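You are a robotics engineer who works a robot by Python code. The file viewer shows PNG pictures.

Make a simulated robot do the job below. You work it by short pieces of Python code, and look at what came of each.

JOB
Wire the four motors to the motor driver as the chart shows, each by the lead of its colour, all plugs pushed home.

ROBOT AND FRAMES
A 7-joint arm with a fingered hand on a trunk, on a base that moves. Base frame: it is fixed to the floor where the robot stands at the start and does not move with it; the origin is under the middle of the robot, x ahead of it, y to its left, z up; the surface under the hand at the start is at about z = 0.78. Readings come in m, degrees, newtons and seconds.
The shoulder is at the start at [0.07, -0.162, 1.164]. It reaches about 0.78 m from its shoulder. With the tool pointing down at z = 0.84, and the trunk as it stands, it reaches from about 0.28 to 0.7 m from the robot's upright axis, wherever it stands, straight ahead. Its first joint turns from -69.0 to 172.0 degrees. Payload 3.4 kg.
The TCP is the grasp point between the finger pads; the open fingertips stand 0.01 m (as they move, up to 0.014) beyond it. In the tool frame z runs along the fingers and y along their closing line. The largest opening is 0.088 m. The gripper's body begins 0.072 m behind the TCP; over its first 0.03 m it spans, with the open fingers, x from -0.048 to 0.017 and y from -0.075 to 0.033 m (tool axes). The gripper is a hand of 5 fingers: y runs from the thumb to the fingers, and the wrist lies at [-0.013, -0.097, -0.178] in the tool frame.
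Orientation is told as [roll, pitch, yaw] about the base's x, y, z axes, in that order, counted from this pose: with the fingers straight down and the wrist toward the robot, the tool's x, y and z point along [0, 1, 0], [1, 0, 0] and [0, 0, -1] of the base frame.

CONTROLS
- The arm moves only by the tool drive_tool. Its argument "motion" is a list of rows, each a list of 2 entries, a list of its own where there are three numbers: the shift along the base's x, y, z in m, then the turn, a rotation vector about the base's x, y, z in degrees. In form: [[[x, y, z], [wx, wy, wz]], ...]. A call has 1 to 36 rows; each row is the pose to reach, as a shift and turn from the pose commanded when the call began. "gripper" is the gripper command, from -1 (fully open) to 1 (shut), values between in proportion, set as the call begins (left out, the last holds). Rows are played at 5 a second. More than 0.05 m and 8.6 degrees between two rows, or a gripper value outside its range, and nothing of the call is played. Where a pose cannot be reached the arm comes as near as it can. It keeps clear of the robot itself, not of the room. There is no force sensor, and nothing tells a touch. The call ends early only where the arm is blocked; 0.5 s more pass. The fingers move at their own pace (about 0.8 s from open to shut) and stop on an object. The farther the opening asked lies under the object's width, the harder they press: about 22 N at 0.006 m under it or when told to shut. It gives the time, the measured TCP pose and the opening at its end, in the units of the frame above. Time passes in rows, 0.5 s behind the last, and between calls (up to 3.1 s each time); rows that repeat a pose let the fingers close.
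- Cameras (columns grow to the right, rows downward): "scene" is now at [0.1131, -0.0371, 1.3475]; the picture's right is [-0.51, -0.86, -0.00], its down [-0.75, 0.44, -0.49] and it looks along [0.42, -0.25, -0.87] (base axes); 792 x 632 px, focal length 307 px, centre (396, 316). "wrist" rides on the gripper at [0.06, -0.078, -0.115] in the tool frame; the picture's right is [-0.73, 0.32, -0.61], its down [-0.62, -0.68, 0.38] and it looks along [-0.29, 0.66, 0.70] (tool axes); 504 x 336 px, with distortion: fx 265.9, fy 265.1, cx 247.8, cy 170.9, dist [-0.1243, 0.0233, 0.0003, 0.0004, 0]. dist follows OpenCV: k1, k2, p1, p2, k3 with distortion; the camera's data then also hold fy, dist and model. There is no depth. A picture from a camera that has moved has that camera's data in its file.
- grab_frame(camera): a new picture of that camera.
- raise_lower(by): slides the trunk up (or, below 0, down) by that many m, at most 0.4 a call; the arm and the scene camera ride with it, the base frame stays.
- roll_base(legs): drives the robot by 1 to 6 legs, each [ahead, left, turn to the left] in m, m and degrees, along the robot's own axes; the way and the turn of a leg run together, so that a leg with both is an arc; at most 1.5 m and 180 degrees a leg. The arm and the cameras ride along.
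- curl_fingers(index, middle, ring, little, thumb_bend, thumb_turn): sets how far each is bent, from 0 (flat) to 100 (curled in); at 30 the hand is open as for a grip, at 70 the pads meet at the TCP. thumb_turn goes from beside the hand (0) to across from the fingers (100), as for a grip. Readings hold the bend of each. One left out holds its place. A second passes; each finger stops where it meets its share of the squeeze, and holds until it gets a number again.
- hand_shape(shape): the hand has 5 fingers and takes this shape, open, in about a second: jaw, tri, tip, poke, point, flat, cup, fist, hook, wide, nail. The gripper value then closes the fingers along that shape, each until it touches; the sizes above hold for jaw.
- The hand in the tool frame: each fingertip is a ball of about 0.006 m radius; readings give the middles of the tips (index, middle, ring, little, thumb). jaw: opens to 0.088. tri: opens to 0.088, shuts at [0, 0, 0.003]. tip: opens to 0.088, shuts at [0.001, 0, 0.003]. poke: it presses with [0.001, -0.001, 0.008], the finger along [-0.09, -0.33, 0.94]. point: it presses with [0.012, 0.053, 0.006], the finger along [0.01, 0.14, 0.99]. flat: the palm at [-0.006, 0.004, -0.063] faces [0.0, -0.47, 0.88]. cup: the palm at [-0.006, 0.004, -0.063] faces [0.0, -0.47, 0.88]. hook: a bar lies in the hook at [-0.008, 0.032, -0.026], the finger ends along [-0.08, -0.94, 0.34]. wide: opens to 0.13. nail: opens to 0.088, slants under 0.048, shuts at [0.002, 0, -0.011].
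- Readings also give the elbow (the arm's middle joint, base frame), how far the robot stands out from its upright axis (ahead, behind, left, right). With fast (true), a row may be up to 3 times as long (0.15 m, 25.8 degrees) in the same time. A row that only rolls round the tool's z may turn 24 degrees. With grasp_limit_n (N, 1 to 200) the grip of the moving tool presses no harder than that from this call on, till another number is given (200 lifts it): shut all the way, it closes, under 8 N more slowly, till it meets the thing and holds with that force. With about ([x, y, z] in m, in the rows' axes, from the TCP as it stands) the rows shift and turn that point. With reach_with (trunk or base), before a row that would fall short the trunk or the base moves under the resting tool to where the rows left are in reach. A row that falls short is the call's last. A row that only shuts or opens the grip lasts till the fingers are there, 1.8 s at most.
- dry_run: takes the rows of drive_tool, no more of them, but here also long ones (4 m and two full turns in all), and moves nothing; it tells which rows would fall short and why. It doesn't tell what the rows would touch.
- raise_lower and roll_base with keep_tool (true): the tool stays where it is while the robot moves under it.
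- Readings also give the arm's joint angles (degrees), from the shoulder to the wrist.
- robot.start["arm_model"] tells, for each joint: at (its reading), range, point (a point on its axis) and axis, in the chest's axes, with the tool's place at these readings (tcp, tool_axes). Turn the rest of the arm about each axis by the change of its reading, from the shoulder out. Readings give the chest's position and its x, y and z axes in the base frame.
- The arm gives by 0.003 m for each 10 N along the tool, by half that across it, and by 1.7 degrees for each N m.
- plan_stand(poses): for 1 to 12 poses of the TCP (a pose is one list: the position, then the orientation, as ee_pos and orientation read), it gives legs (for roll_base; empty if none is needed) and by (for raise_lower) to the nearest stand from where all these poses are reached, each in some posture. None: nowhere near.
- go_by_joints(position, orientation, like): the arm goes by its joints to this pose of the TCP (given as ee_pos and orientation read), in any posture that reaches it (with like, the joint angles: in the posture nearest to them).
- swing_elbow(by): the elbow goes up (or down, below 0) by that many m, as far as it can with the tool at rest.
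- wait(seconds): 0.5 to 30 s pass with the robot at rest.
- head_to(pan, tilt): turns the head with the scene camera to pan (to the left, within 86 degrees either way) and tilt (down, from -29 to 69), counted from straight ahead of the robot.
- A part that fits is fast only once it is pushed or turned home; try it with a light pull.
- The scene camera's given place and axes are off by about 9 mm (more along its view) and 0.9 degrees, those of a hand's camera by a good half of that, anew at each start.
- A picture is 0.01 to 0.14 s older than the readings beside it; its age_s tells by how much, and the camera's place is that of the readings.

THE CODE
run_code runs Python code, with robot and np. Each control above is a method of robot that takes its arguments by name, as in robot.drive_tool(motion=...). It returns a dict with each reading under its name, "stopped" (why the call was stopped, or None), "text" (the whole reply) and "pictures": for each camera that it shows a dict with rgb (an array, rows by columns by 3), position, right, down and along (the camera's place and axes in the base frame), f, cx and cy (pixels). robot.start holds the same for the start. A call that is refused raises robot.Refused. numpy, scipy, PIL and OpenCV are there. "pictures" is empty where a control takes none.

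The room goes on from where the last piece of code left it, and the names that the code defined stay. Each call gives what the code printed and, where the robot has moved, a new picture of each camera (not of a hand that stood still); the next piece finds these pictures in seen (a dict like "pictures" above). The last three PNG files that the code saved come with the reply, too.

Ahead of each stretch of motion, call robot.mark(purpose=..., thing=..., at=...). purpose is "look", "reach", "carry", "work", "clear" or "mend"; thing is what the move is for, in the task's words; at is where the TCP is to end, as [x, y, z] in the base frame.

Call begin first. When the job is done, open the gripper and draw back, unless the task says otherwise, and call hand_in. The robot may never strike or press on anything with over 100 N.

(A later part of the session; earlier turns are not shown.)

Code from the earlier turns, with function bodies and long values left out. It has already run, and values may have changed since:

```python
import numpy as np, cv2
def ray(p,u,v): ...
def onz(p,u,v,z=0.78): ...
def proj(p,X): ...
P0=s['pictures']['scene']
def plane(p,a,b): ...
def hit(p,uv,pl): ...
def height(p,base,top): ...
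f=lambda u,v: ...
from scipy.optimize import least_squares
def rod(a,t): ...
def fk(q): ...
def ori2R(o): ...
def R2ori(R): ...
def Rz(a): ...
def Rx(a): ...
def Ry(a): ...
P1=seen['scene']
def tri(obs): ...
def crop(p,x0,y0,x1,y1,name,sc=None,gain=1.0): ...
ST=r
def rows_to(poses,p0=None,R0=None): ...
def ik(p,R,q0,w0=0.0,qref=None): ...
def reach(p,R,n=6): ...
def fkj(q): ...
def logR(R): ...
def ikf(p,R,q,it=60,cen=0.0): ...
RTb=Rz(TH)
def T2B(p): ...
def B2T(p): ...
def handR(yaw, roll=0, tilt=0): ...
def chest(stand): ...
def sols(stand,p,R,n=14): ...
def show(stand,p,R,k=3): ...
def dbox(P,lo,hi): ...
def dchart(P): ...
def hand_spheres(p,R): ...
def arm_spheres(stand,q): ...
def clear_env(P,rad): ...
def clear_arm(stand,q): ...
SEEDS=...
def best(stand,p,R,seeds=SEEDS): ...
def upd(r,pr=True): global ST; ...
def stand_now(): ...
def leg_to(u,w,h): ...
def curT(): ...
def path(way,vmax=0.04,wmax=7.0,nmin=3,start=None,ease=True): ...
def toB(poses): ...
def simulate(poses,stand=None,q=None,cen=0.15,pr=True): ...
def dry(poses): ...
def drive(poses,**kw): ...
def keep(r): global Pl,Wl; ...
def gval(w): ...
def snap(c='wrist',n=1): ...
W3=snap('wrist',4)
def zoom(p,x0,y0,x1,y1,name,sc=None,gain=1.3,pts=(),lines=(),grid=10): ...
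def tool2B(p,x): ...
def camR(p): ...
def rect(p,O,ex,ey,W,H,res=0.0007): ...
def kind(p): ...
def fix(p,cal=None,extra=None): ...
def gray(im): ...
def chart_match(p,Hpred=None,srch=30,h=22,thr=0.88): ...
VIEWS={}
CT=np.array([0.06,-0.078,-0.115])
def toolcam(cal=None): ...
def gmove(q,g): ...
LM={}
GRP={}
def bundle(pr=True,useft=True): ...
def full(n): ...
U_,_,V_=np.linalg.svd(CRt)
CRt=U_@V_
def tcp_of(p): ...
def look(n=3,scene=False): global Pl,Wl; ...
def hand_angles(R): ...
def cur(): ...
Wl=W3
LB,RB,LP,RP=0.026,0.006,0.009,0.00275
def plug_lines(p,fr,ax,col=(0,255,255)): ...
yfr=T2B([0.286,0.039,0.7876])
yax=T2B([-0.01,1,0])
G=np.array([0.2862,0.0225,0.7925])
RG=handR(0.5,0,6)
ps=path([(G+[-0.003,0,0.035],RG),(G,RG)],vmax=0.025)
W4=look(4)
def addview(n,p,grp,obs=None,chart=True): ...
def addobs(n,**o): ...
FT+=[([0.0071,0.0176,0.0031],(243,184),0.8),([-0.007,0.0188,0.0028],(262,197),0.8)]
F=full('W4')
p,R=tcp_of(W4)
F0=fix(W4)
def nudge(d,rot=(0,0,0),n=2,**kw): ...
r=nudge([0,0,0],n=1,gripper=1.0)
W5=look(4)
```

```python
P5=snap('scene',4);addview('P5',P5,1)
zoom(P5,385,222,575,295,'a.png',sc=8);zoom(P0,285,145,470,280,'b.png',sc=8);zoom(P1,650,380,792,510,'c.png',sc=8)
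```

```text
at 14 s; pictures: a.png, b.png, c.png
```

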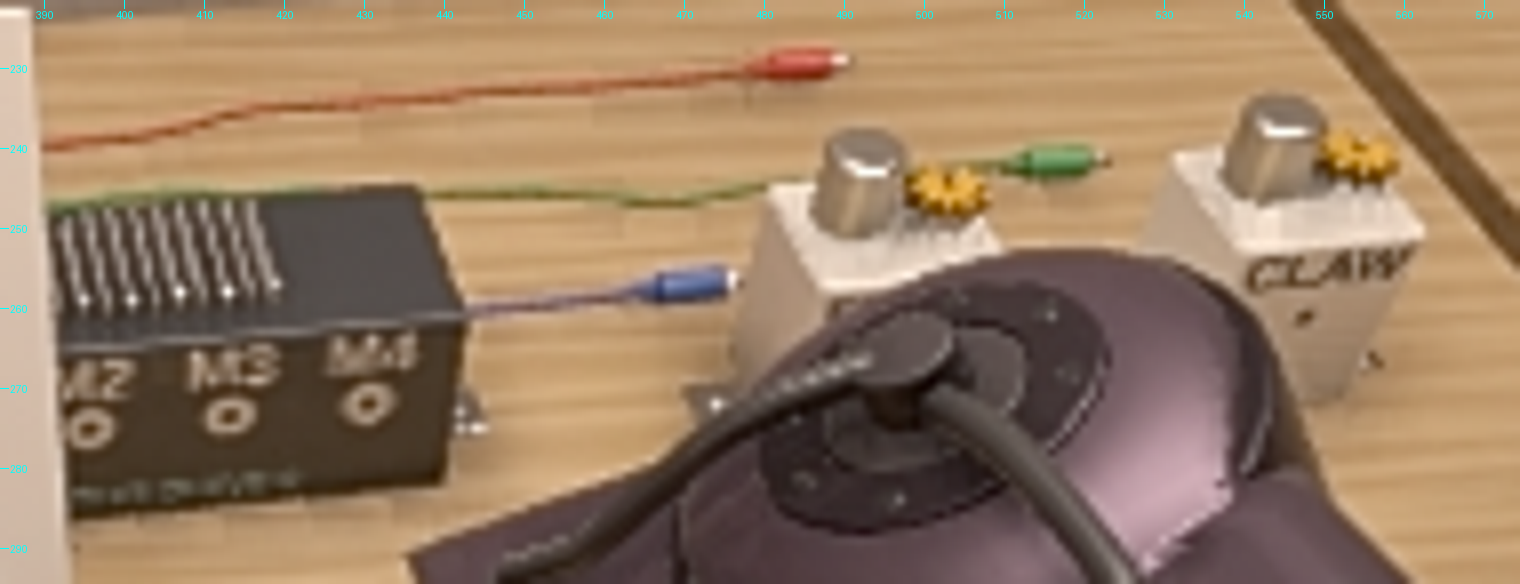

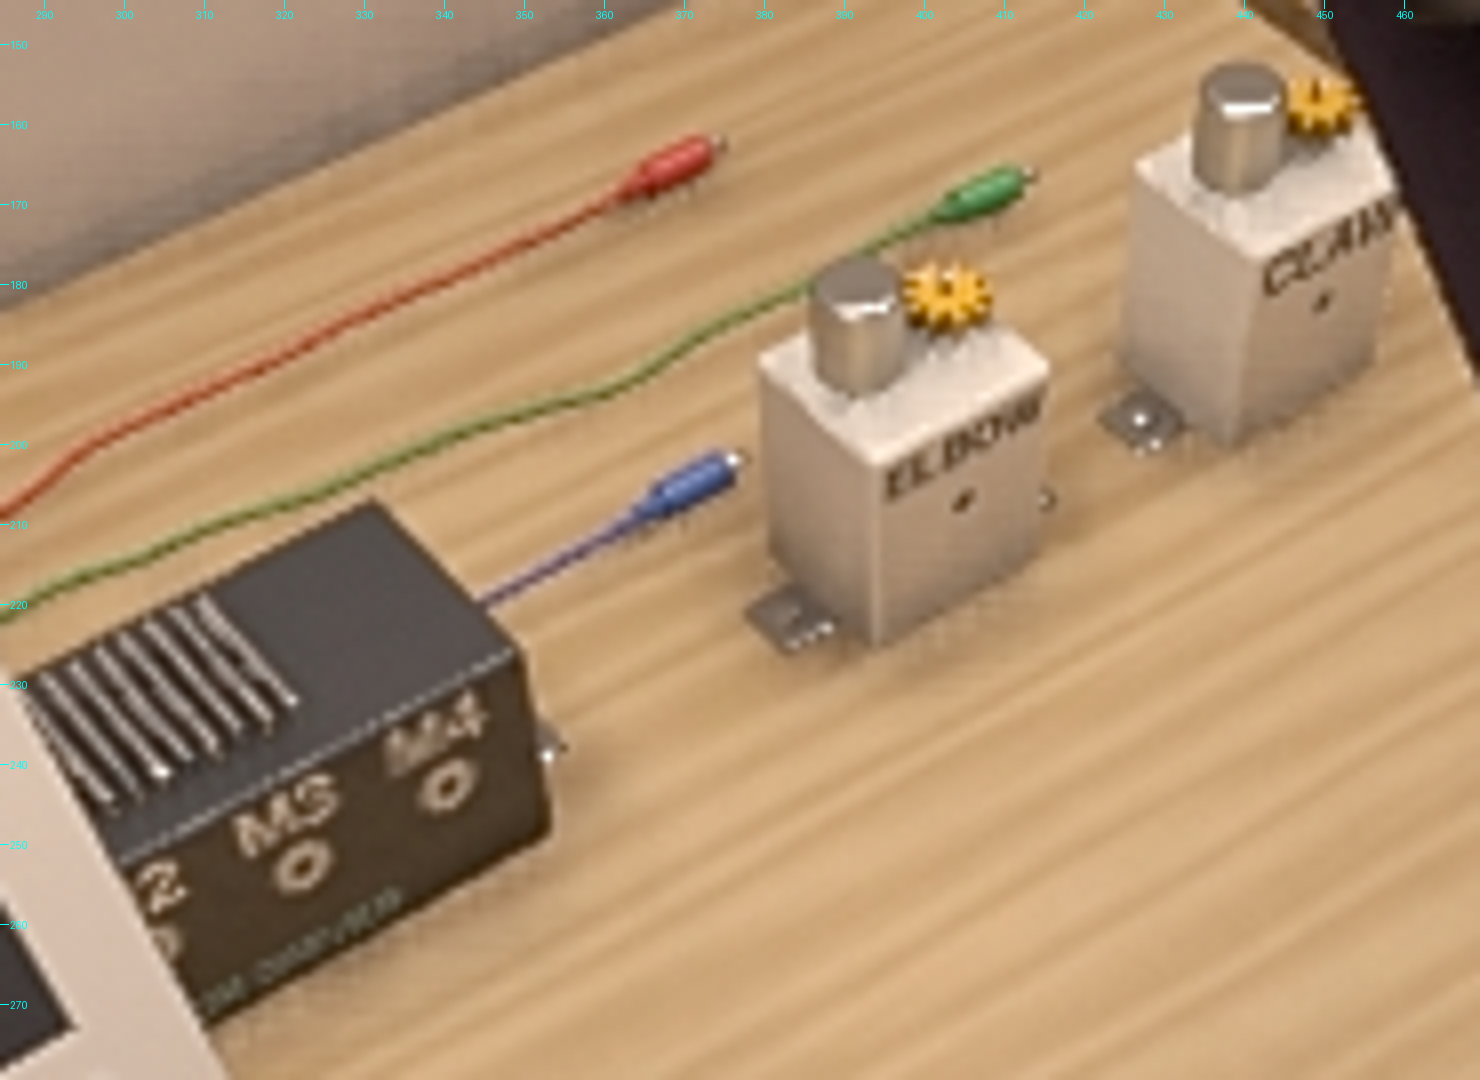

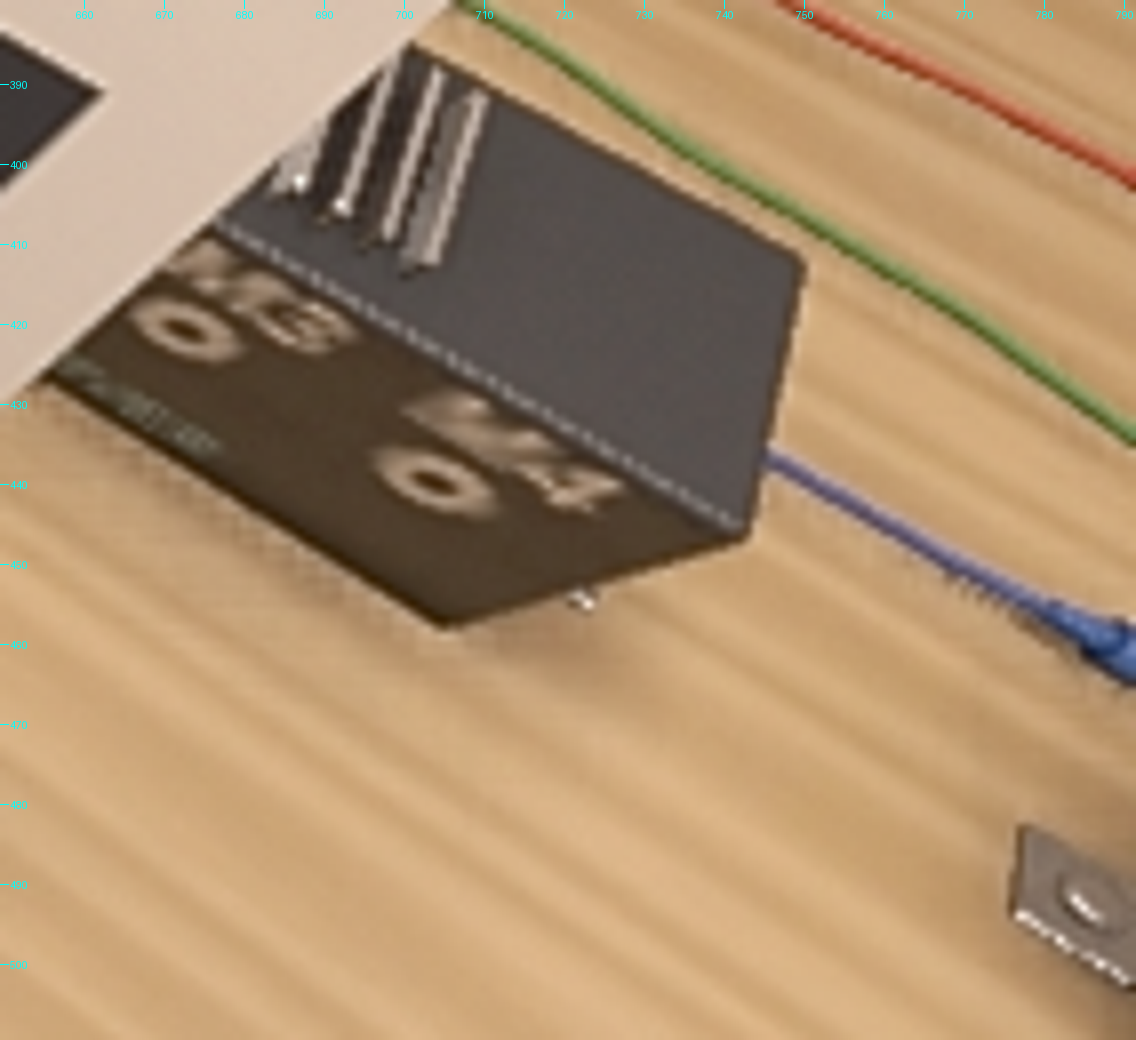

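```python
zp=lambda x0,y0,sc:(lambda a,b:(x0+a/sc-.5,y0+b/sc-.5))
a=zp(385,222,8);b=zp(285,145,8);c=zp(650,380,8)
addobs('P5',M2=a(90,429),M3=a(231,416),M4=a(369,404),CLAW=a(1304,318),dTR=a(468,316),dBR=a(444,482),dTB=a(415,186),clTL=a(1241,249),clBK=a(1174,155),elTL=a(830,288),elBK=a(771,189),rR=a(797,64),bR=a(690,286),gR=a(1060,162))
addobs('P0',M3=b(303,866),M4=b(448,785),CLAW=b(1325,302),ELBOW=b(964,502),dTR=b(520,647),dBR=b(552,830),dTB=b(374,499),clTL=b(1256,255),clBK=b(1135,166),elTL=b(876,463),elBK=b(758,361),rR=b(678,162),bR=b(697,480),gR=b(990,190))
addobs('P1',M3=c(184,330),M4=c(436,483),dTR=c(748,537),dBR=c(447,629),dTB=c(806,262))
bundle(False)
for k in LM:
    if not(k[0]=='c' and k[1].isdigit()):print(k,B2T(LM[k]))
F=full('P0')
for n,uv in dict(dBR=b(552,830),elBL=b(876,646),elBR=b(1038,560),clBL=b(1236,446),tabBR=(414,127),tabB=(285,183)).items():print(n,B2T(onz(F,*uv,0.78)))
for n,uv in dict(rR=b(678,162),bR=b(697,480),gR=b(990,190),rL=(130,281)).items():print(n,B2T(onz(F,*uv,0.786)))
F=full('W0')
for n,uv in dict(rL=(165,80),gL=(189.5,108)).items():print(n,B2T(onz(F,*uv,0.786)))
for z in(0.88,0.89):
  for n,uv in dict(m1=(96,83),m2=(177,137),).items():print(n,z,B2T(onz(F,*uv,z)))
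print('drvBL',B2T(onz(F,250,175.5,0.862)))
F=full('P5');print('yR',B2T(onz(F,621,344.5,0.786)))
print('front edge',B2T(onz(F,153,434)),B2T(onz(F,660,371)),'back',B2T(onz(F,540,214)),B2T(onz(F,400,222)))
```

```text
yf [0.2867 0.0381 0.7846]
yr [0.2859 0.0127 0.7868]
M3 [ 0.5651 -0.1893  0.8223]
M4 [ 0.5645 -0.2372  0.8234]
CLAW [ 0.5643 -0.5742  0.8245]
dTR [ 0.5676 -0.2686  0.8549]
dBR [ 0.5661 -0.2681  0.7817]
dTB [ 0.6404 -0.2672  0.8564]
clTL [ 0.5644 -0.5383  0.858 ]
clBK [ 0.6274 -0.5442  0.8512]
elTL [ 0.5696 -0.3949  0.8514]
elBK [ 0.6247 -0.3922  0.853 ]
rR [ 0.7849 -0.4701  0.7954]
bR [ 0.6574 -0.3866  0.7869]
gR [ 0.7168 -0.5591  0.785 ]
dBR [ 0.5679 -0.2686  0.78  ]
elBL [ 0.5683 -0.3933  0.78  ]
elBR [ 0.5664 -0.4586  0.78  ]
clBL [ 0.5672 -0.5457  0.78  ]
tabBR [ 0.8724 -0.7087  0.78  ]
tabB [ 0.8828 -0.2493  0.78  ]
rR [ 0.7972 -0.4785  0.786 ]
bR [ 0.6589 -0.3883  0.786 ]
gR [ 0.7159 -0.5585  0.786 ]
rL [0.7904 0.1863 0.786 ]
rL [0.7942 0.1864 0.786 ]
gL [0.7663 0.1057 0.786 ]
m1 0.88 [0.6006 0.26   0.88  ]
m2 0.88 [0.6005 0.1103 0.88  ]
m1 0.89 [0.5928 0.2572 0.89  ]
m2 0.89 [0.5926 0.1117 0.89  ]
drvBL [ 0.6356 -0.0559  0.862 ]
yR [ 0.2911 -0.6401  0.786 ]
front edge [0.2205 0.3765 0.78  ] [ 0.2157 -0.6876  0.78  ] back [ 0.875  -0.7135  0.78  ] [ 0.8902 -0.201   0.78  ]
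at 14 s; pictures: none, as the robot has not moved
```

```python
UF=0.5665;ZS=0.823
BOX={'drv':([UF,-0.268,0.78],[0.642,-0.06,0.866]),'elb':([UF,-0.459,0.78],[0.626,-0.393,0.853]),'claw':([UF,-0.611,0.78],[0.626,-0.544,0.853]),
     'sh':([UF,0.064,0.78],[0.626,0.130,0.853]),'base':([UF,0.214,0.78],[0.626,0.28,0.853])}
for k in('elb','claw','sh','base'):
    lo,hi=BOX[k];BOX[k+'t']=([0.584,lo[1]+0.002,0.85],[0.61,hi[1]-0.006,0.885])
def dev_ok(p,R):
    return {k:round(float(v),3) for k,v in clear_env(*hand_spheres(np.array(p),R)).items()}
for ro in (45,55,65,75,85):
    print(ro,dev_ok([0.52,-0.093,ZS],handR(-90,ro,6)),dev_ok([0.549,-0.093,ZS],handR(-90,ro,6)))
res=[]
for u in (-0.05,0.0,0.05,0.1):
  for w in (0.0,-0.1,-0.2,-0.3):
    for h in (-15,0,15,30):
      for z in (1.163,):
        st=(u,w,h,z);b2=best(st,[0.549,-0.093,ZS],handR(-90,65,6),SEEDS[:1])
        if b2[0]<3:continue
        b3=best(st,[0.45,-0.15,ZS+0.02],handR(-90,65,6),SEEDS[:1])
        b1=best(st,[0.29,-0.64,0.79],handR(175,0,6),[[60,40,-90,70,-60,60,120],[80,60,-90,70,0,60,100],[60,40,-90,70,60,-60,-100],[60,40,-90,70,-120,60,160]])
        res.append((min(b2[0],b3[0]),st,b1,b2))
res.sort(key=lambda a:-a[0])
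for a in res[:14]:print(round(a[0],1),a[1],a[3][1].round(0),round(a[2][0]),None if a[2][1] is None else a[2][1].round(0))
```

```text
45 {'chart': -0.002, 'table': 0.031, 'wall': 0.309, 'dev': 0.032} {'chart': 0.017, 'table': 0.031, 'wall': 0.28, 'dev': 0.003}
55 {'chart': 0.028, 'table': 0.026, 'wall': 0.309, 'dev': 0.032} {'chart': 0.043, 'table': 0.026, 'wall': 0.28, 'dev': 0.003}
65 {'chart': 0.059, 'table': 0.021, 'wall': 0.309, 'dev': 0.032} {'chart': 0.072, 'table': 0.021, 'wall': 0.28, 'dev': 0.003}
75 {'chart': 0.08, 'table': 0.014, 'wall': 0.309, 'dev': 0.032} {'chart': 0.1, 'table': 0.014, 'wall': 0.28, 'dev': 0.003}
85 {'chart': 0.095, 'table': 0.006, 'wall': 0.309, 'dev': 0.032} {'chart': 0.115, 'table': 0.006, 'wall': 0.28, 'dev': 0.003}
35.7 (-0.05, 0.0, 30, 1.163) [ 56.  76. -84.  80. -65.  45. -69.] -99 None
33.0 (0.0, 0.0, 15, 1.163) [ 62.  63. -86.  88. -79.  48. -56.] -99 None
32.6 (-0.05, -0.3, 30, 1.163) [ 68.  37. -88.  69. -93.  46. -26.] 13 [ 13.  98. -69.  99. -70.  68.  27.]
32.4 (-0.05, -0.1, 30, 1.163) [ 61.  66. -85.  84. -80.  44. -48.] 7 [ 13.  89. -89.  47. -49.  74. -23.]
32.0 (-0.05, -0.2, 15, 1.163) [ 70.  30. -91.  67. -86.  49. -40.] -99 None
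31.5 (-0.05, -0.2, 30, 1.163) [ 64.  53. -85.  81. -90.  46. -33.] 14 [  8.  99. -74.  80. -60.  67.   3.]
31.2 (-0.05, -0.1, 15, 1.163) [ 68.  44. -89.  73. -81.  50. -50.] -99 None
29.9 (0.0, -0.1, 0, 1.163) [ 69.  29. -92.  76. -88.  51. -44.] -99 None
29.7 (0.0, -0.2, 0, 1.163) [ 70.  14. -93.  68. -91.  50. -35.] -99 None
29.7 (0.0, 0.0, 30, 1.163) [ 53.  83. -85.  94. -70.  38. -61.] -99 None
29.3 (0.0, -0.3, 15, 1.163) [ 70.  19. -93.  70. -98.  47. -20.] -99 None
28.6 (0.05, 0.0, 0, 1.163) [ 65.  48. -89.  92. -88.  51. -48.] -99 None
28.6 (0.0, -0.2, 15, 1.163) [ 68.  36. -91.  84. -98.  48. -25.] -99 None
28.4 (0.05, -0.1, -15, 1.163) [ 70.  14. -96.  78. -91.  52. -41.] -99 None
at 14 s; pictures: none, as the robot has not moved
```

```python
def vcam(p,R):
    t=toolcam();q=dict(t);q['position']=np.array(p)+R@t['position']
    for k in('right','down','along'):q[k]=R@t[k]
    return q
TG=dict(M1=[UF,-0.093,ZS],M3=[UF,-0.189,ZS],SH=[UF,0.097,ZS],BA=[UF,0.247,ZS],foot=[0.47,-0.115,0.78],foot2=[0.47,0.1,0.78],blueL=[0.66,0.0,0.786])
for p,ang in [([0.45,-0.22,0.87],(-45,45,6)),([0.45,-0.22,0.87],(-60,65,6)),([0.45,-0.22,0.86],(-60,80,6)),([0.45,-0.22,0.87],(-45,75,6)),([0.45,-0.22,0.87],(-30,65,6)),([0.45,-0.22,0.85],(-75,75,6)),([0.45,-0.22,0.85],(-90,65,6)),([0.46,-0.11,0.835],(-90,65,6))]:
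    q=vcam(p,handR(*ang));print(p,ang,q['position'].round(3),{k:tuple(int(x) for x in proj(q,v)) for k,v in TG.items()},dev_ok(p,handR(*ang))['chart'])
```

```text
[0.45, -0.22, 0.87] (-45, 45, 6) [ 0.501 -0.209  1.003] {'M1': (14, 48), 'M3': (162, 23), 'SH': (-668, 39), 'BA': (-8663, -282), 'foot': (103, 175), 'foot2': (-145, 216), 'blueL': (-133, -67)} 0.081
[0.45, -0.22, 0.87] (-60, 65, 6) [ 0.524 -0.26   0.986] {'M1': (19, 90), 'M3': (126, 23), 'SH': (-107, 173), 'BA': (-201, 216), 'foot': (138, 169), 'foot2': (1, 224), 'blueL': (-86, 23)} 0.121
[0.45, -0.22, 0.86] (-60, 80, 6) [ 0.538 -0.284  0.953] {'M1': (26, 76), 'M3': (116, 7), 'SH': (-52, 143), 'BA': (-85, 170), 'foot': (153, 147), 'foot2': (39, 185), 'blueL': (-69, 0)} 0.132
[0.45, -0.22, 0.87] (-45, 75, 6) [ 0.545 -0.253  0.972] {'M1': (33, 14), 'M3': (169, -24), 'SH': (-132, 59), 'BA': (-271, 69), 'foot': (143, 123), 'foot2': (-9, 138), 'blueL': (-131, -147)} 0.126
[0.45, -0.22, 0.87] (-30, 65, 6) [ 0.534 -0.218  0.986] {'M1': (58, -39), 'M3': (223, -26), 'SH': (-450, -180), 'BA': (-2898, -1046), 'foot': (131, 109), 'foot2': (-75, 83), 'blueL': (-188, -380)} 0.113
[0.45, -0.22, 0.85] (-75, 75, 6) [ 0.516 -0.296  0.952] {'M1': (25, 144), 'M3': (81, 60), 'SH': (-22, 224), 'BA': (-40, 255), 'foot': (157, 187), 'foot2': (65, 249), 'blueL': (-48, 102)} 0.13
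[0.45, -0.22, 0.85] (-90, 65, 6) [ 0.494 -0.292  0.966] {'M1': (30, 211), 'M3': (66, 114), 'SH': (-1, 312), 'BA': (-15, 355), 'foot': (164, 228), 'foot2': (90, 321), 'blueL': (-39, 195)} 0.123
[0.46, -0.11, 0.835] (-90, 65, 6) [ 0.504 -0.182  0.951] {'M1': (72, 112), 'M3': (160, -65), 'SH': (10, 281), 'BA': (-8, 341), 'foot': (244, 156), 'foot2': (122, 298), 'blueL': (-32, 123)} 0.043
at 14 s; pictures: none, as the robot has not moved
```

```python
for p,ang in [([0.49,-0.19,0.86],(-70,80,20)),([0.49,-0.19,0.86],(-70,70,25)),([0.49,-0.19,0.86],(-60,70,30)),([0.5,-0.19,0.87],(-60,60,35)),([0.5,-0.19,0.86],(-110,85,10)),([0.5,-0.19,0.86],(-115,75,10)),([0.5,-0.19,0.86],(-110,70,20)),([0.5,-0.19,0.86],(-120,70,15))]:
    q=vcam(p,handR(*ang));print(p,ang,q['position'].round(3),{k:tuple(int(x) for x in proj(q,v)) for k,v in TG.items()},dev_ok(p,handR(*ang))['chart'])
print(handR(-90,65,6)[:,0],hand_angles(handR(-90,65,6)))
```

```text
[0.49, -0.19, 0.86] (-70, 80, 20) [ 0.541 -0.285  0.955] {'M1': (111, 168), 'M3': (167, 88), 'SH': (65, 239), 'BA': (49, 266), 'foot': (231, 197), 'foot2': (141, 257), 'blueL': (38, 133)} 0.125
[0.49, -0.19, 0.86] (-70, 70, 25) [ 0.525 -0.272  0.972] {'M1': (110, 191), 'M3': (166, 103), 'SH': (59, 279), 'BA': (39, 314), 'foot': (230, 220), 'foot2': (138, 298), 'blueL': (38, 167)} 0.118
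[0.49, -0.19, 0.86] (-60, 70, 30) [ 0.529 -0.27   0.972] {'M1': (109, 177), 'M3': (175, 94), 'SH': (48, 259), 'BA': (24, 292), 'foot': (226, 216), 'foot2': (126, 286), 'blueL': (36, 146)} 0.119
[0.5, -0.19, 0.87] (-60, 60, 35) [ 0.519 -0.257  0.995] {'M1': (126, 201), 'M3': (193, 119), 'SH': (55, 296), 'BA': (24, 337), 'foot': (238, 242), 'foot2': (132, 326), 'blueL': (54, 179)} 0.115
[0.5, -0.19, 0.86] (-110, 85, 10) [ 0.496 -0.306  0.945] {'M1': (169, 218), 'M3': (165, 137), 'SH': (174, 290), 'BA': (176, 316), 'foot': (285, 205), 'foot2': (244, 287), 'blueL': (120, 211)} 0.119
[0.5, -0.19, 0.86] (-115, 75, 10) [ 0.493 -0.29   0.962] {'M1': (166, 245), 'M3': (160, 154), 'SH': (174, 332), 'BA': (178, 366), 'foot': (282, 220), 'foot2': (249, 321), 'blueL': (114, 249)} 0.11
[0.5, -0.19, 0.86] (-110, 70, 20) [ 0.484 -0.278  0.972] {'M1': (171, 261), 'M3': (162, 165), 'SH': (183, 359), 'BA': (189, 400), 'foot': (287, 232), 'foot2': (261, 347), 'blueL': (120, 273)} 0.095
[0.5, -0.19, 0.86] (-120, 70, 15) [ 0.479 -0.278  0.971] {'M1': (180, 267), 'M3': (160, 173), 'SH': (203, 365), 'BA': (213, 404), 'foot': (293, 228), 'foot2': (280, 346), 'blueL': (133, 284)} 0.089
[ 0.9945 -0.0947  0.0442] [-95.4414  65.1203   2.5319]
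at 14 s; pictures: none, as the robot has not moved
```

```python
robot.mark(purpose="carry",thing="yellow lead's plug to M1",at=list(map(float,T2B([0.549,-0.093,ZS]))))
p0,R0=curT()
ps=path([(p0+[-0.002,-0.003,0.03],R0),([0.285,-0.04,0.865],handR(-25,15,6)),([0.33,-0.155,0.87],handR(-103,78,6))],vmax=0.035,wmax=7.5)
q,*_=simulate(ps);t=dry(ps)
pe,Re=ps[-1]
print([dev_ok(pe+np.array([0.18,-0.045,0])*t,Re)['chart'] for t in np.linspace(0,1,7)])
```

```text
sim n 20 err 0.0000 marg 14 {'a_chart': 0.146, 'a_table': 0.159, 'a_wall': 0.582, 'a_dev': 0.281, 'a_self': 0.04, 'h_chart': 0.022, 'h_table': 0.038, 'h_wall': 0.525, 'h_dev': 0.22} q [ 60.  54. -80.  96. -83.  42. -43.]
dry: every row is in reach
[0.061, 0.058, 0.062, 0.074, 0.092, 0.113, 0.135]
at 14 s; pictures: scene, wrist
```

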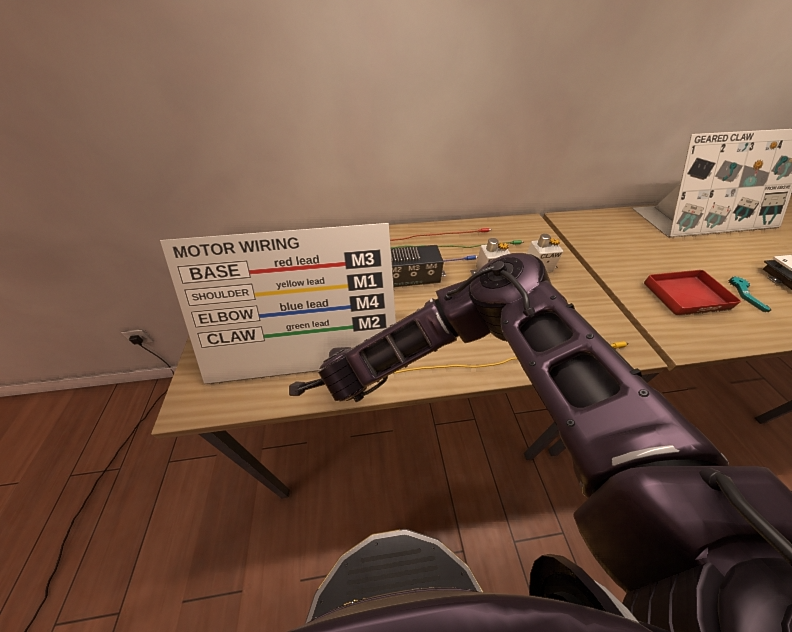

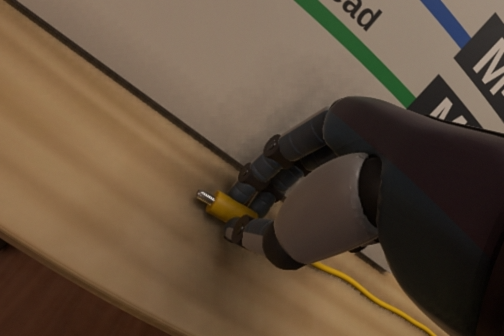

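```python
r=drive(ps);print(r['fingertips']);W6=look(4)
zoom(W6,180,160,290,260,'a.png')
```

```text
t 18.6 stop None T [ 0.3303 -0.1538  0.8679] ori [6.1, 78.1, -95.6] w 0.0001 q [69.5, 53.5, -95.6, 95.2, -76.1, 34.4, -45.3] elbT [ 0.077 -0.446  1.099] base [-0.174, -0.0755, 7.8] chest 1.1729
[[0.0074, 0.0031, 0.0031], [-0.0079, 0.0002, 0.0019], [-0.0216, -0.0043, -0.0547], [-0.0305, -0.0048, -0.0593], [-0.0004, 0.002, 0.0007]]
tcpT [ 0.3294 -0.1549  0.8678] hand [-108.92   78.31    1.22]
at 19 s; pictures: scene, wrist, a.png
```

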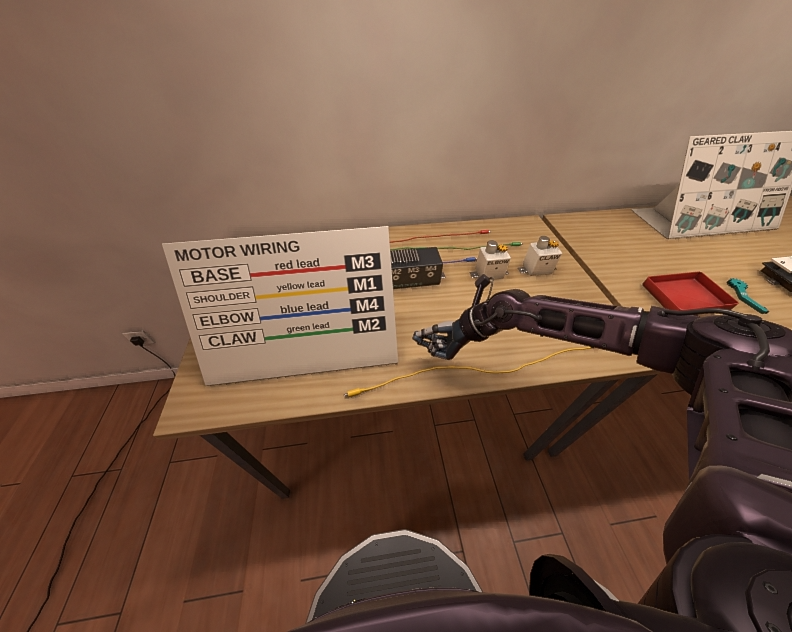

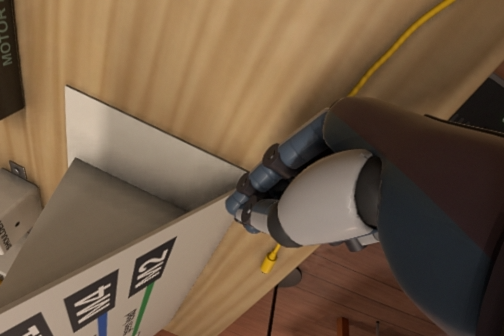

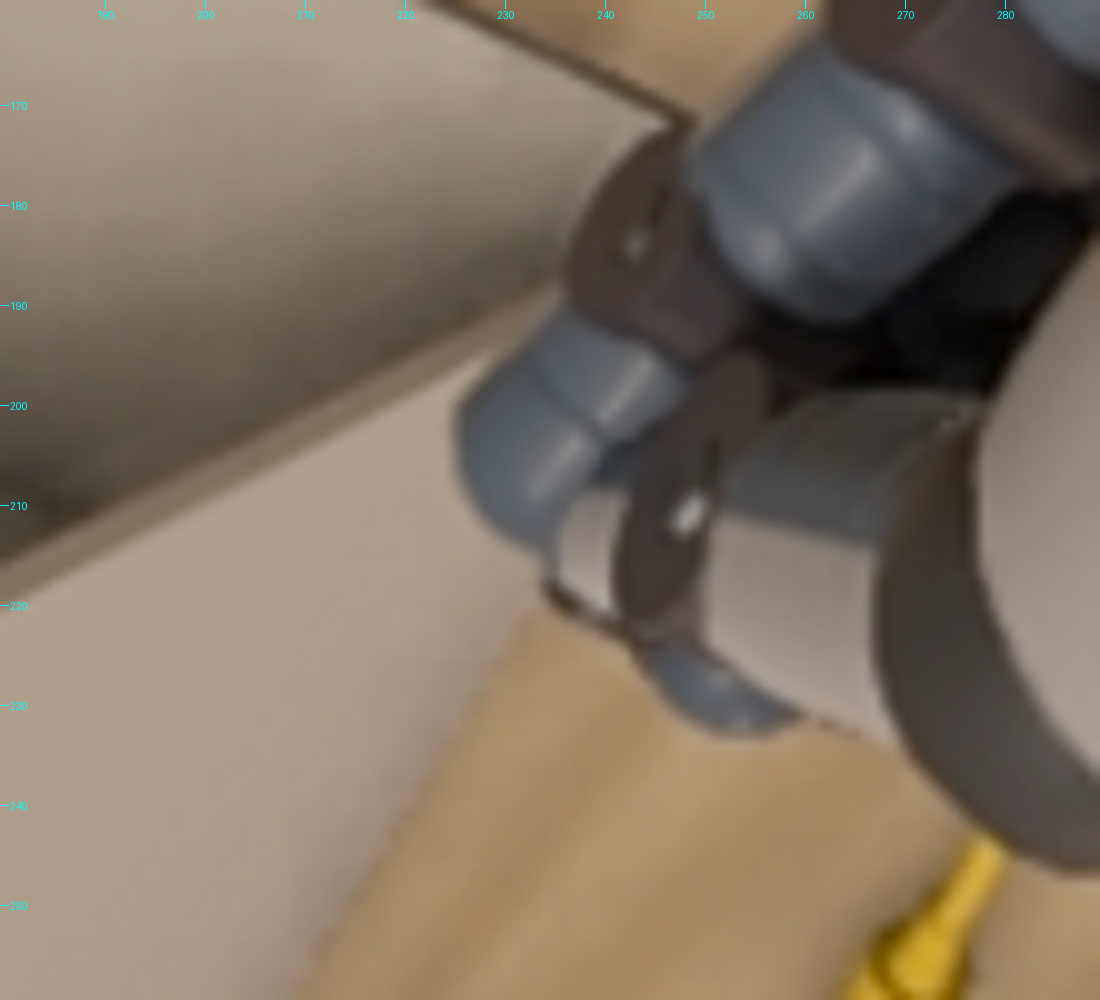

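```python
P6=snap('scene',4);addview('P6',P6,1);addview('W6',W6,1);print(len(VIEWS['W6']['obs']))
F=full('W6')
for n,uv in dict(footR=(67,87),footF=(249,172),gusset=(77,158),gussetF=(187,210),drv=(24,108)).items():print(n,B2T(onz(F,*uv,0.783)))
tc=toolcam()
for n,uv,x in [('iDIP',(247,171),0.016),('tIP',(242,227),0.009),('iPIP',(272,141),0.017)]:
    print(n,hit(tc,uv,(np.array([1.,0,0]),x)))
zoom(W6,0,60,260,336,'a.png',gain=1.2);zoom(W6,250,235,295,285,'b.png',grid=5);zoom(P6,338,380,375,405,'c.png',grid=5)
```

```text
14
footR [ 0.506  -0.1118  0.783 ]
footF [ 0.3277 -0.114   0.783 ]
gusset [ 0.4964 -0.0293  0.783 ]
gussetF [ 0.365  -0.0306  0.783 ]
drv [ 0.5599 -0.0627  0.783 ]
iDIP [ 0.016   0.011  -0.0152]
tIP [ 0.009  -0.0195 -0.0196]
iPIP [ 0.017   0.0234 -0.0301]
at 19 s; pictures: a.png, b.png, c.png
```

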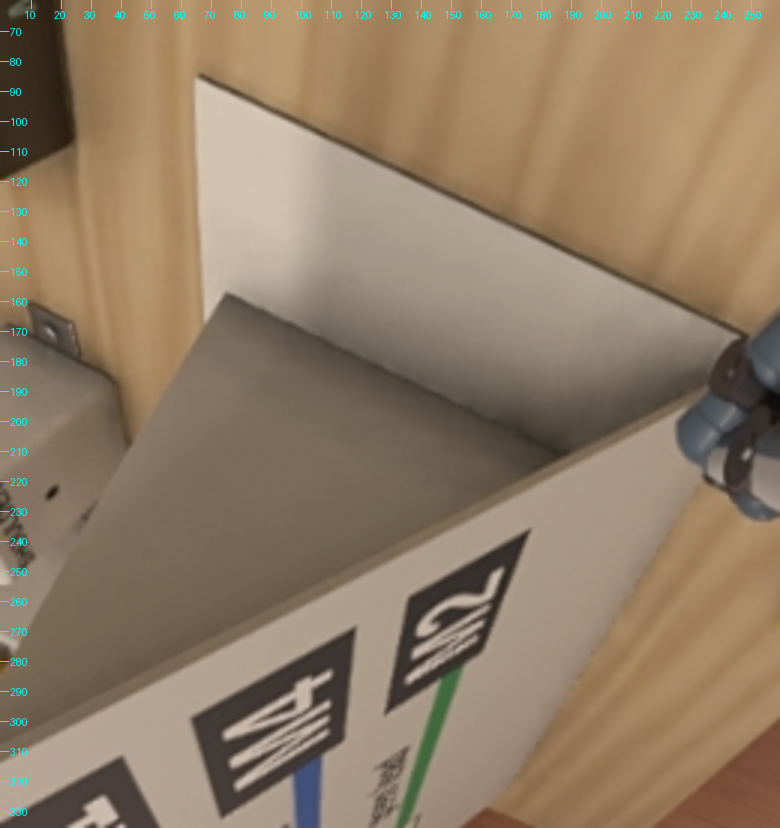

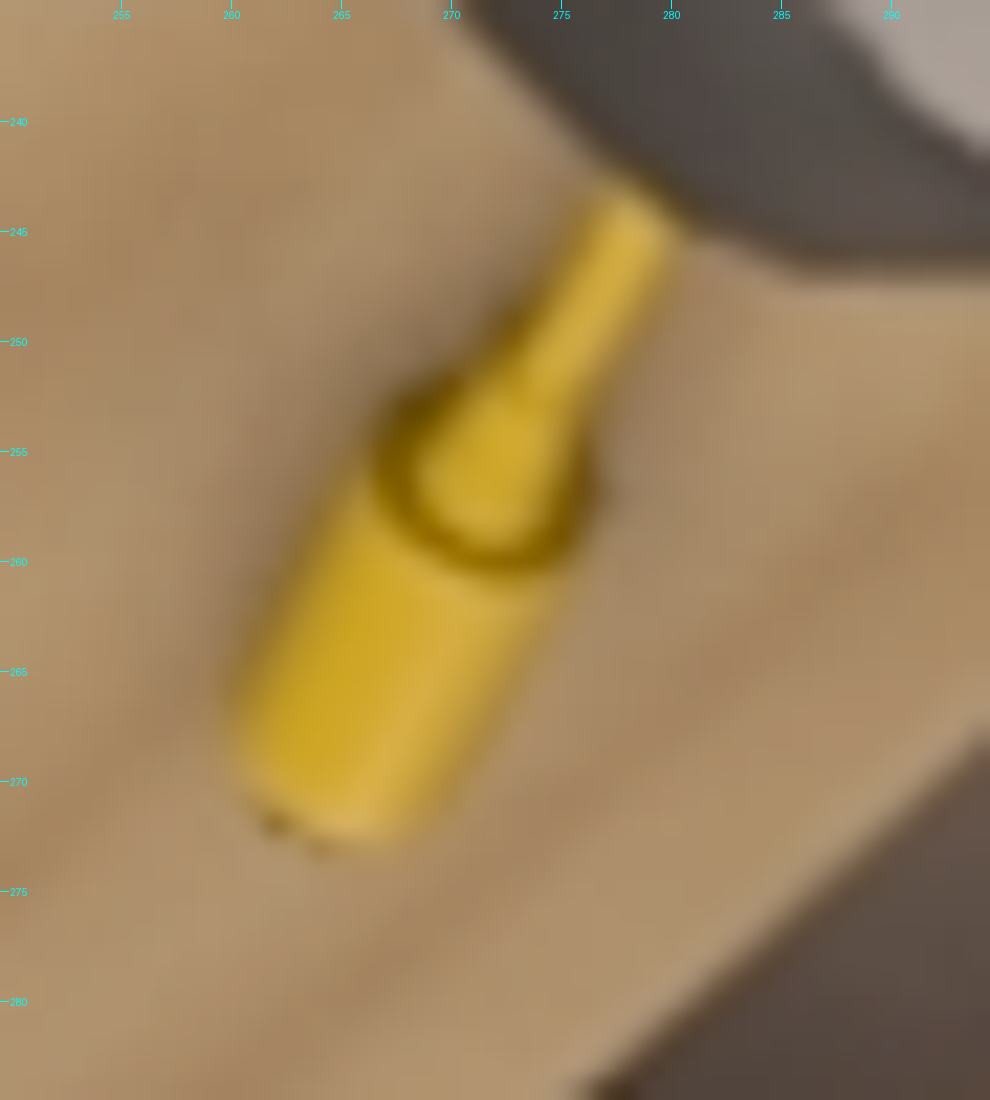

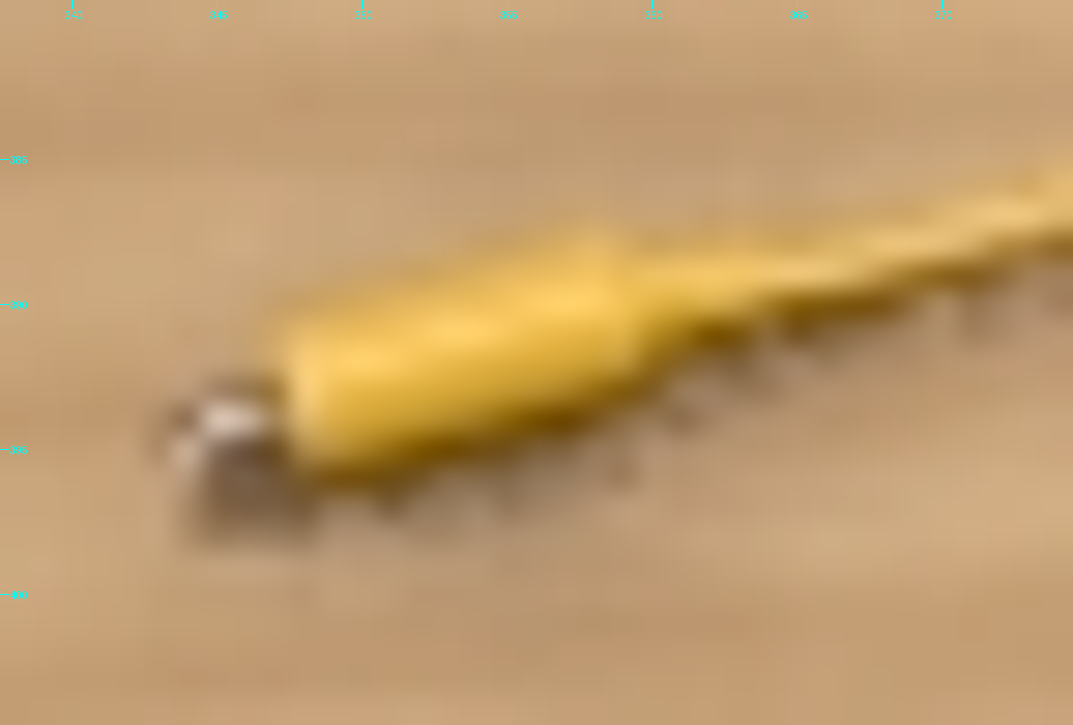

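```python
F=full('W6')
for uv in [(77,158),(40,220),(8,275)]:print(B2T(hit(F,uv,(T2B([0,1.,0]),-0.030))))
a=onz(full('P6'),347.7,393.3,0.786);b=onz(full('P6'),359,390,0.786);print(B2T(a),B2T(b))
a2=onz(F,264.8,268.2,0.786);b2=onz(F,271.5,256.2,0.786);print(B2T(a2),B2T(b2))
robot.mark(purpose="mend",thing="yellow lead's plug that slipped",at=list(map(float,(a+b)/2)))
r=upd(robot.hand_shape(shape='nail'));print(r['bend'],r['fingertips'])
```

```text
[ 0.4959 -0.03    0.7836]
[ 0.4734 -0.03    0.8623]
[ 0.4601 -0.03    0.9113]
[0.2563 0.0032 0.786 ] [ 0.2607 -0.0209  0.786 ]
[0.2541 0.0054 0.786 ] [ 0.2586 -0.0213  0.786 ]
t 19.5 stop None T [ 0.3302 -0.1539  0.8679] ori [6.3, 78.1, -95.3] w 0.0795 q [69.5, 53.5, -95.6, 95.2, -76.2, 34.4, -45.3] elbT [ 0.078 -0.444  1.102] base [-0.174, -0.0755, 7.8] chest 1.1729
[33.0, 93.0, 96.0, 99.0, 34.0, 99.0] [[0.0016, 0.0452, 0.004], [-0.0078, -0.0035, -0.0391], [-0.0205, -0.006, -0.0489], [-0.0311, -0.0059, -0.0541], [-0.0001, -0.0483, 0.0023]]
at 20 s; pictures: scene, wrist
```

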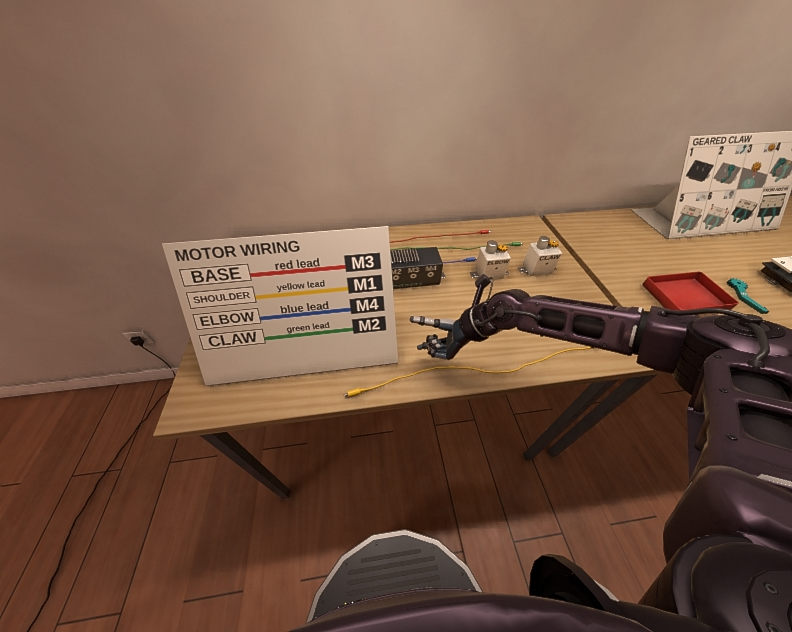

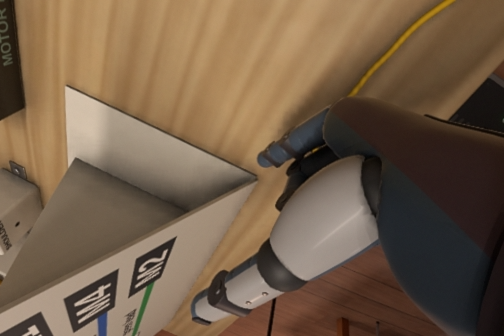

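```python
Wl=snap('wrist',1)
RG=handR(10,0,0)
ps=path([([0.275,-0.07,0.86],handR(-35,28,2)),([0.2578,-0.012,0.806],RG)],vmax=0.04,wmax=8);simulate(ps);dry(ps)
r=drive(ps,gripper=gval(0.023));print(r['fingertips'],r['bend']);W7=look(4)
zoom(W7,170,150,300,290,'a.png',lines=plug_lines(fix(W7),T2B([0.255,0.0045,0.786]),T2B([-0.17,1,0])),pts=list(proj(toolcam(),np.array(ST['fingertips']))))
```

```text
sim n 20 err 0.0000 marg 12 {'a_chart': 0.128, 'a_table': 0.164, 'a_wall': 0.569, 'a_dev': 0.28, 'a_self': 0.047, 'h_chart': 0.037, 'h_table': 0.037, 'h_wall': 0.522, 'h_dev': 0.221} q [  82.   14. -121.  109. -150.   69.  -71.]
dry: every row is in reach
t 26.8 stop None T [ 0.2587 -0.0099  0.8065] ori [0.0, -0.2, 17.1] w 0.0236 q [85.3, 12.0, -125.5, 108.5, -149.3, 66.7, -66.5] elbT [ 0.186 -0.252  1.132] base [-0.174, -0.0755, 7.8] chest 1.1743
[[0.0013, 0.0183, -0.0105], [-0.0081, -0.0036, -0.0397], [-0.0216, -0.0062, -0.046], [-0.0304, -0.0069, -0.0515], [0.0012, -0.0176, -0.012]] [70.0, 93.0, 95.0, 96.0, 50.0, 100.0]
tcpT [ 0.2573 -0.0111  0.8065] hand [ 9.87 -0.15 -0.03]
at 27 s; pictures: scene, wrist, a.png
```

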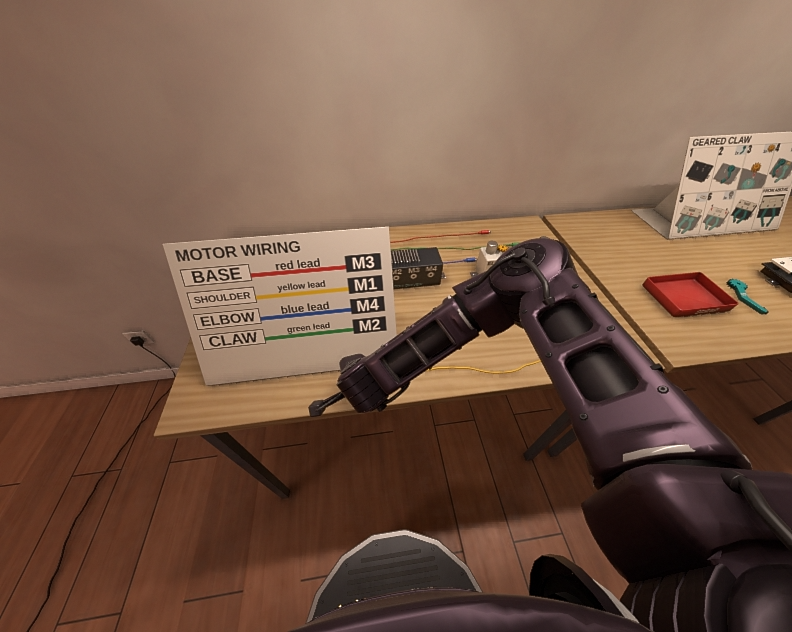

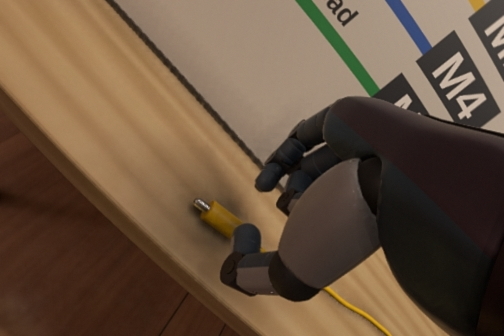

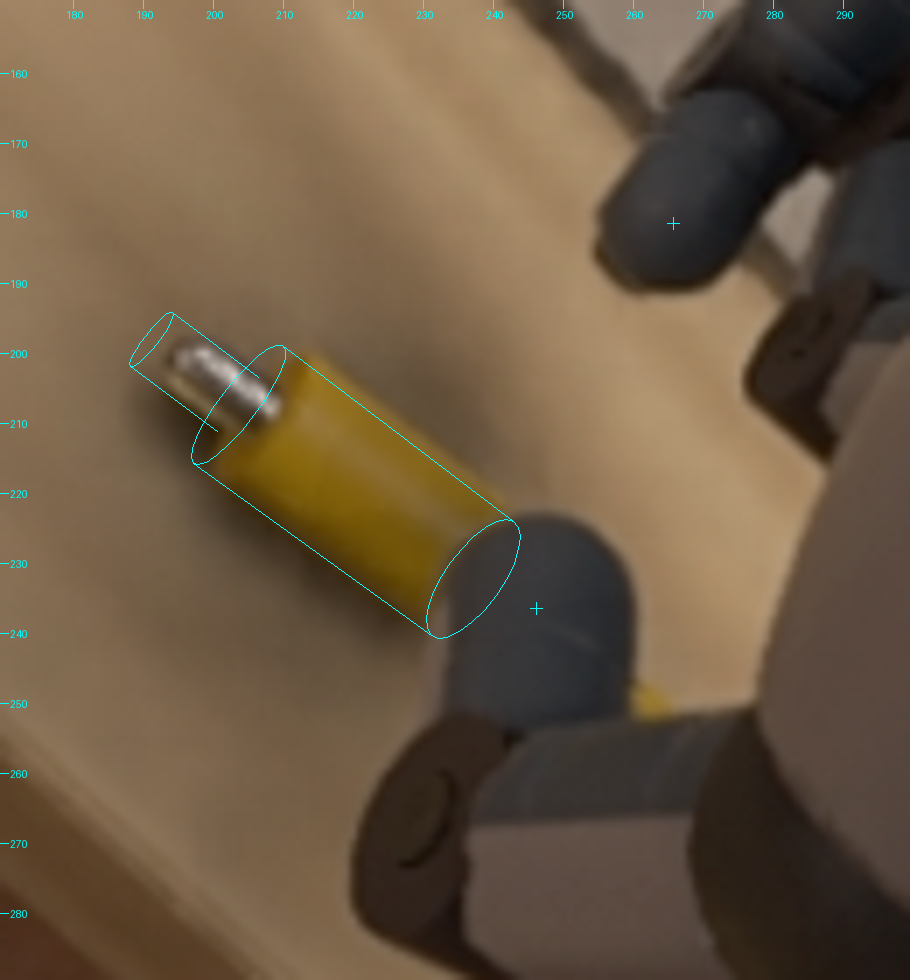

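```python
from scipy.ndimage import map_coordinates
def chan(p,col):
    im=p['rgb'].astype(float);R_,G_,B_=im[...,0],im[...,1],im[...,2];S=R_+G_+B_+25
    return {'y':(0.5*(R_+G_)-B_)/S,'r':(R_-0.5*(G_+B_))/S,'g':(G_-0.5*(R_+B_))/S,'b':(B_-0.5*(R_+G_))/S}[col]
def silh(p,fr,ax,side=(0.1,0.92),side2=None):
    """outline points of the body, with outward directions in 3D"""
    ax=ax/np.linalg.norm(ax);v=fr-p['position'];vp=v-ax*(v@ax);D=np.linalg.norm(vp);m=vp/D;n=np.cross(ax,m);P=[];N=[];tag=[]
    sn=RB/D;cs=np.sqrt(1-sn*sn)
    for sg,sd in((1,side),(-1,side2 or side)):
        for t in np.linspace(*sd,12):
            o=sg*cs*n-sn*m;P.append(fr-t*LB*ax+RB*o);N.append(o);tag.append(sg)
    s_=1 if v@ax<0 else -1   # front face seen or not
    for a in(-66,-56,-46,46,56,66):
        a=np.radians(a);o=np.sin(a)*n+s_*np.cos(a)*m;P.append(fr+RB*o);N.append(ax);tag.append(0)
    return np.array(P),np.array(N),np.array(tag)
def edges(p,C,fr,ax,rng_=4,**kw):
    P,N,tag=silh(p,fr,ax,**kw);uv=proj(p,P);d=proj(p,P+1e-4*N)-uv
    t=proj(p,P+1e-4*ax)-uv;t/=np.linalg.norm(t,axis=1)[:,None];nn=np.c_[-t[:,1],t[:,0]];nn*=np.sign((nn*d).sum(1))[:,None]
    d=np.where((tag==0)[:,None],t,nn);s=np.arange(-rng_,rng_+.01,0.25);out=[];ok=[]
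    for a,b in zip(uv,d):
        xy=a+s[:,None]*b;pr=map_coordinates(C,[xy[:,1],xy[:,0]],order=1);hi=pr[:4].mean();lo=pr[-4:].mean()
        f_=np.clip((pr-lo)/(hi-lo+1e-9),0,1);out.append(a+b*(s[0]+f_.sum()*0.25-0.125));ok.append(hi-lo>0.06)
    return np.array(out),d,np.array(ok)
def fitplug(p,col,mk,x0,sig,**kw):
    """mk(x)->(front,axis)"""
    C=chan(p,col);x=np.array(x0,float)
    for rg in(6,5,4,3.5,3.5):
        E,d,ok=edges(p,C,*mk(x),rng_=rg,**kw)
        res=lambda y:np.r_[(((proj(p,silh(p,*mk(y),**kw)[0])-E)*d).sum(1)/0.4)[ok],(y-x0)/np.array(sig)]
        o=least_squares(res,x,loss='soft_l1',x_scale=sig);x=o.x
    return x,E[ok],np.sqrt(np.mean(o.fun[:ok.sum()]**2))*0.4
ZP=0.786
def mk_table(x): return T2B([x[0],x[1],ZP]),T2B([np.cos(np.radians(x[2])),np.sin(np.radians(x[2])),0])
def on_table(p,col,guess,name='a.png',box=55,**kw):
    F=fix(p);x,E,rms=fitplug(F,col,mk_table,np.array(guess,float),[0.01,0.01,15],**kw);c=proj(F,mk_table(x)[0]-0.01*mk_table(x)[1])
    zoom(p,c[0]-box,c[1]-box,c[0]+box,c[1]+box,name,lines=plug_lines(F,*mk_table(x)),pts=[(*e,(255,0,255)) for e in E]);print('plug',x,'rms',round(rms,2),len(E));return x
x=on_table(W7,'y',[0.256,0.003,100],side=(0.1,0.85))
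print(on_table(W4,'y',[0.286,0.037,91],name='b.png',side=(0.1,0.8)))
```

```text
plug [ 0.2562  0.0025 98.2369] rms 0.56 29
plug [ 0.2866  0.0379 87.2292] rms 0.86 30
[ 0.2866  0.0379 87.2292]
at 27 s; pictures: a.png, b.png
```

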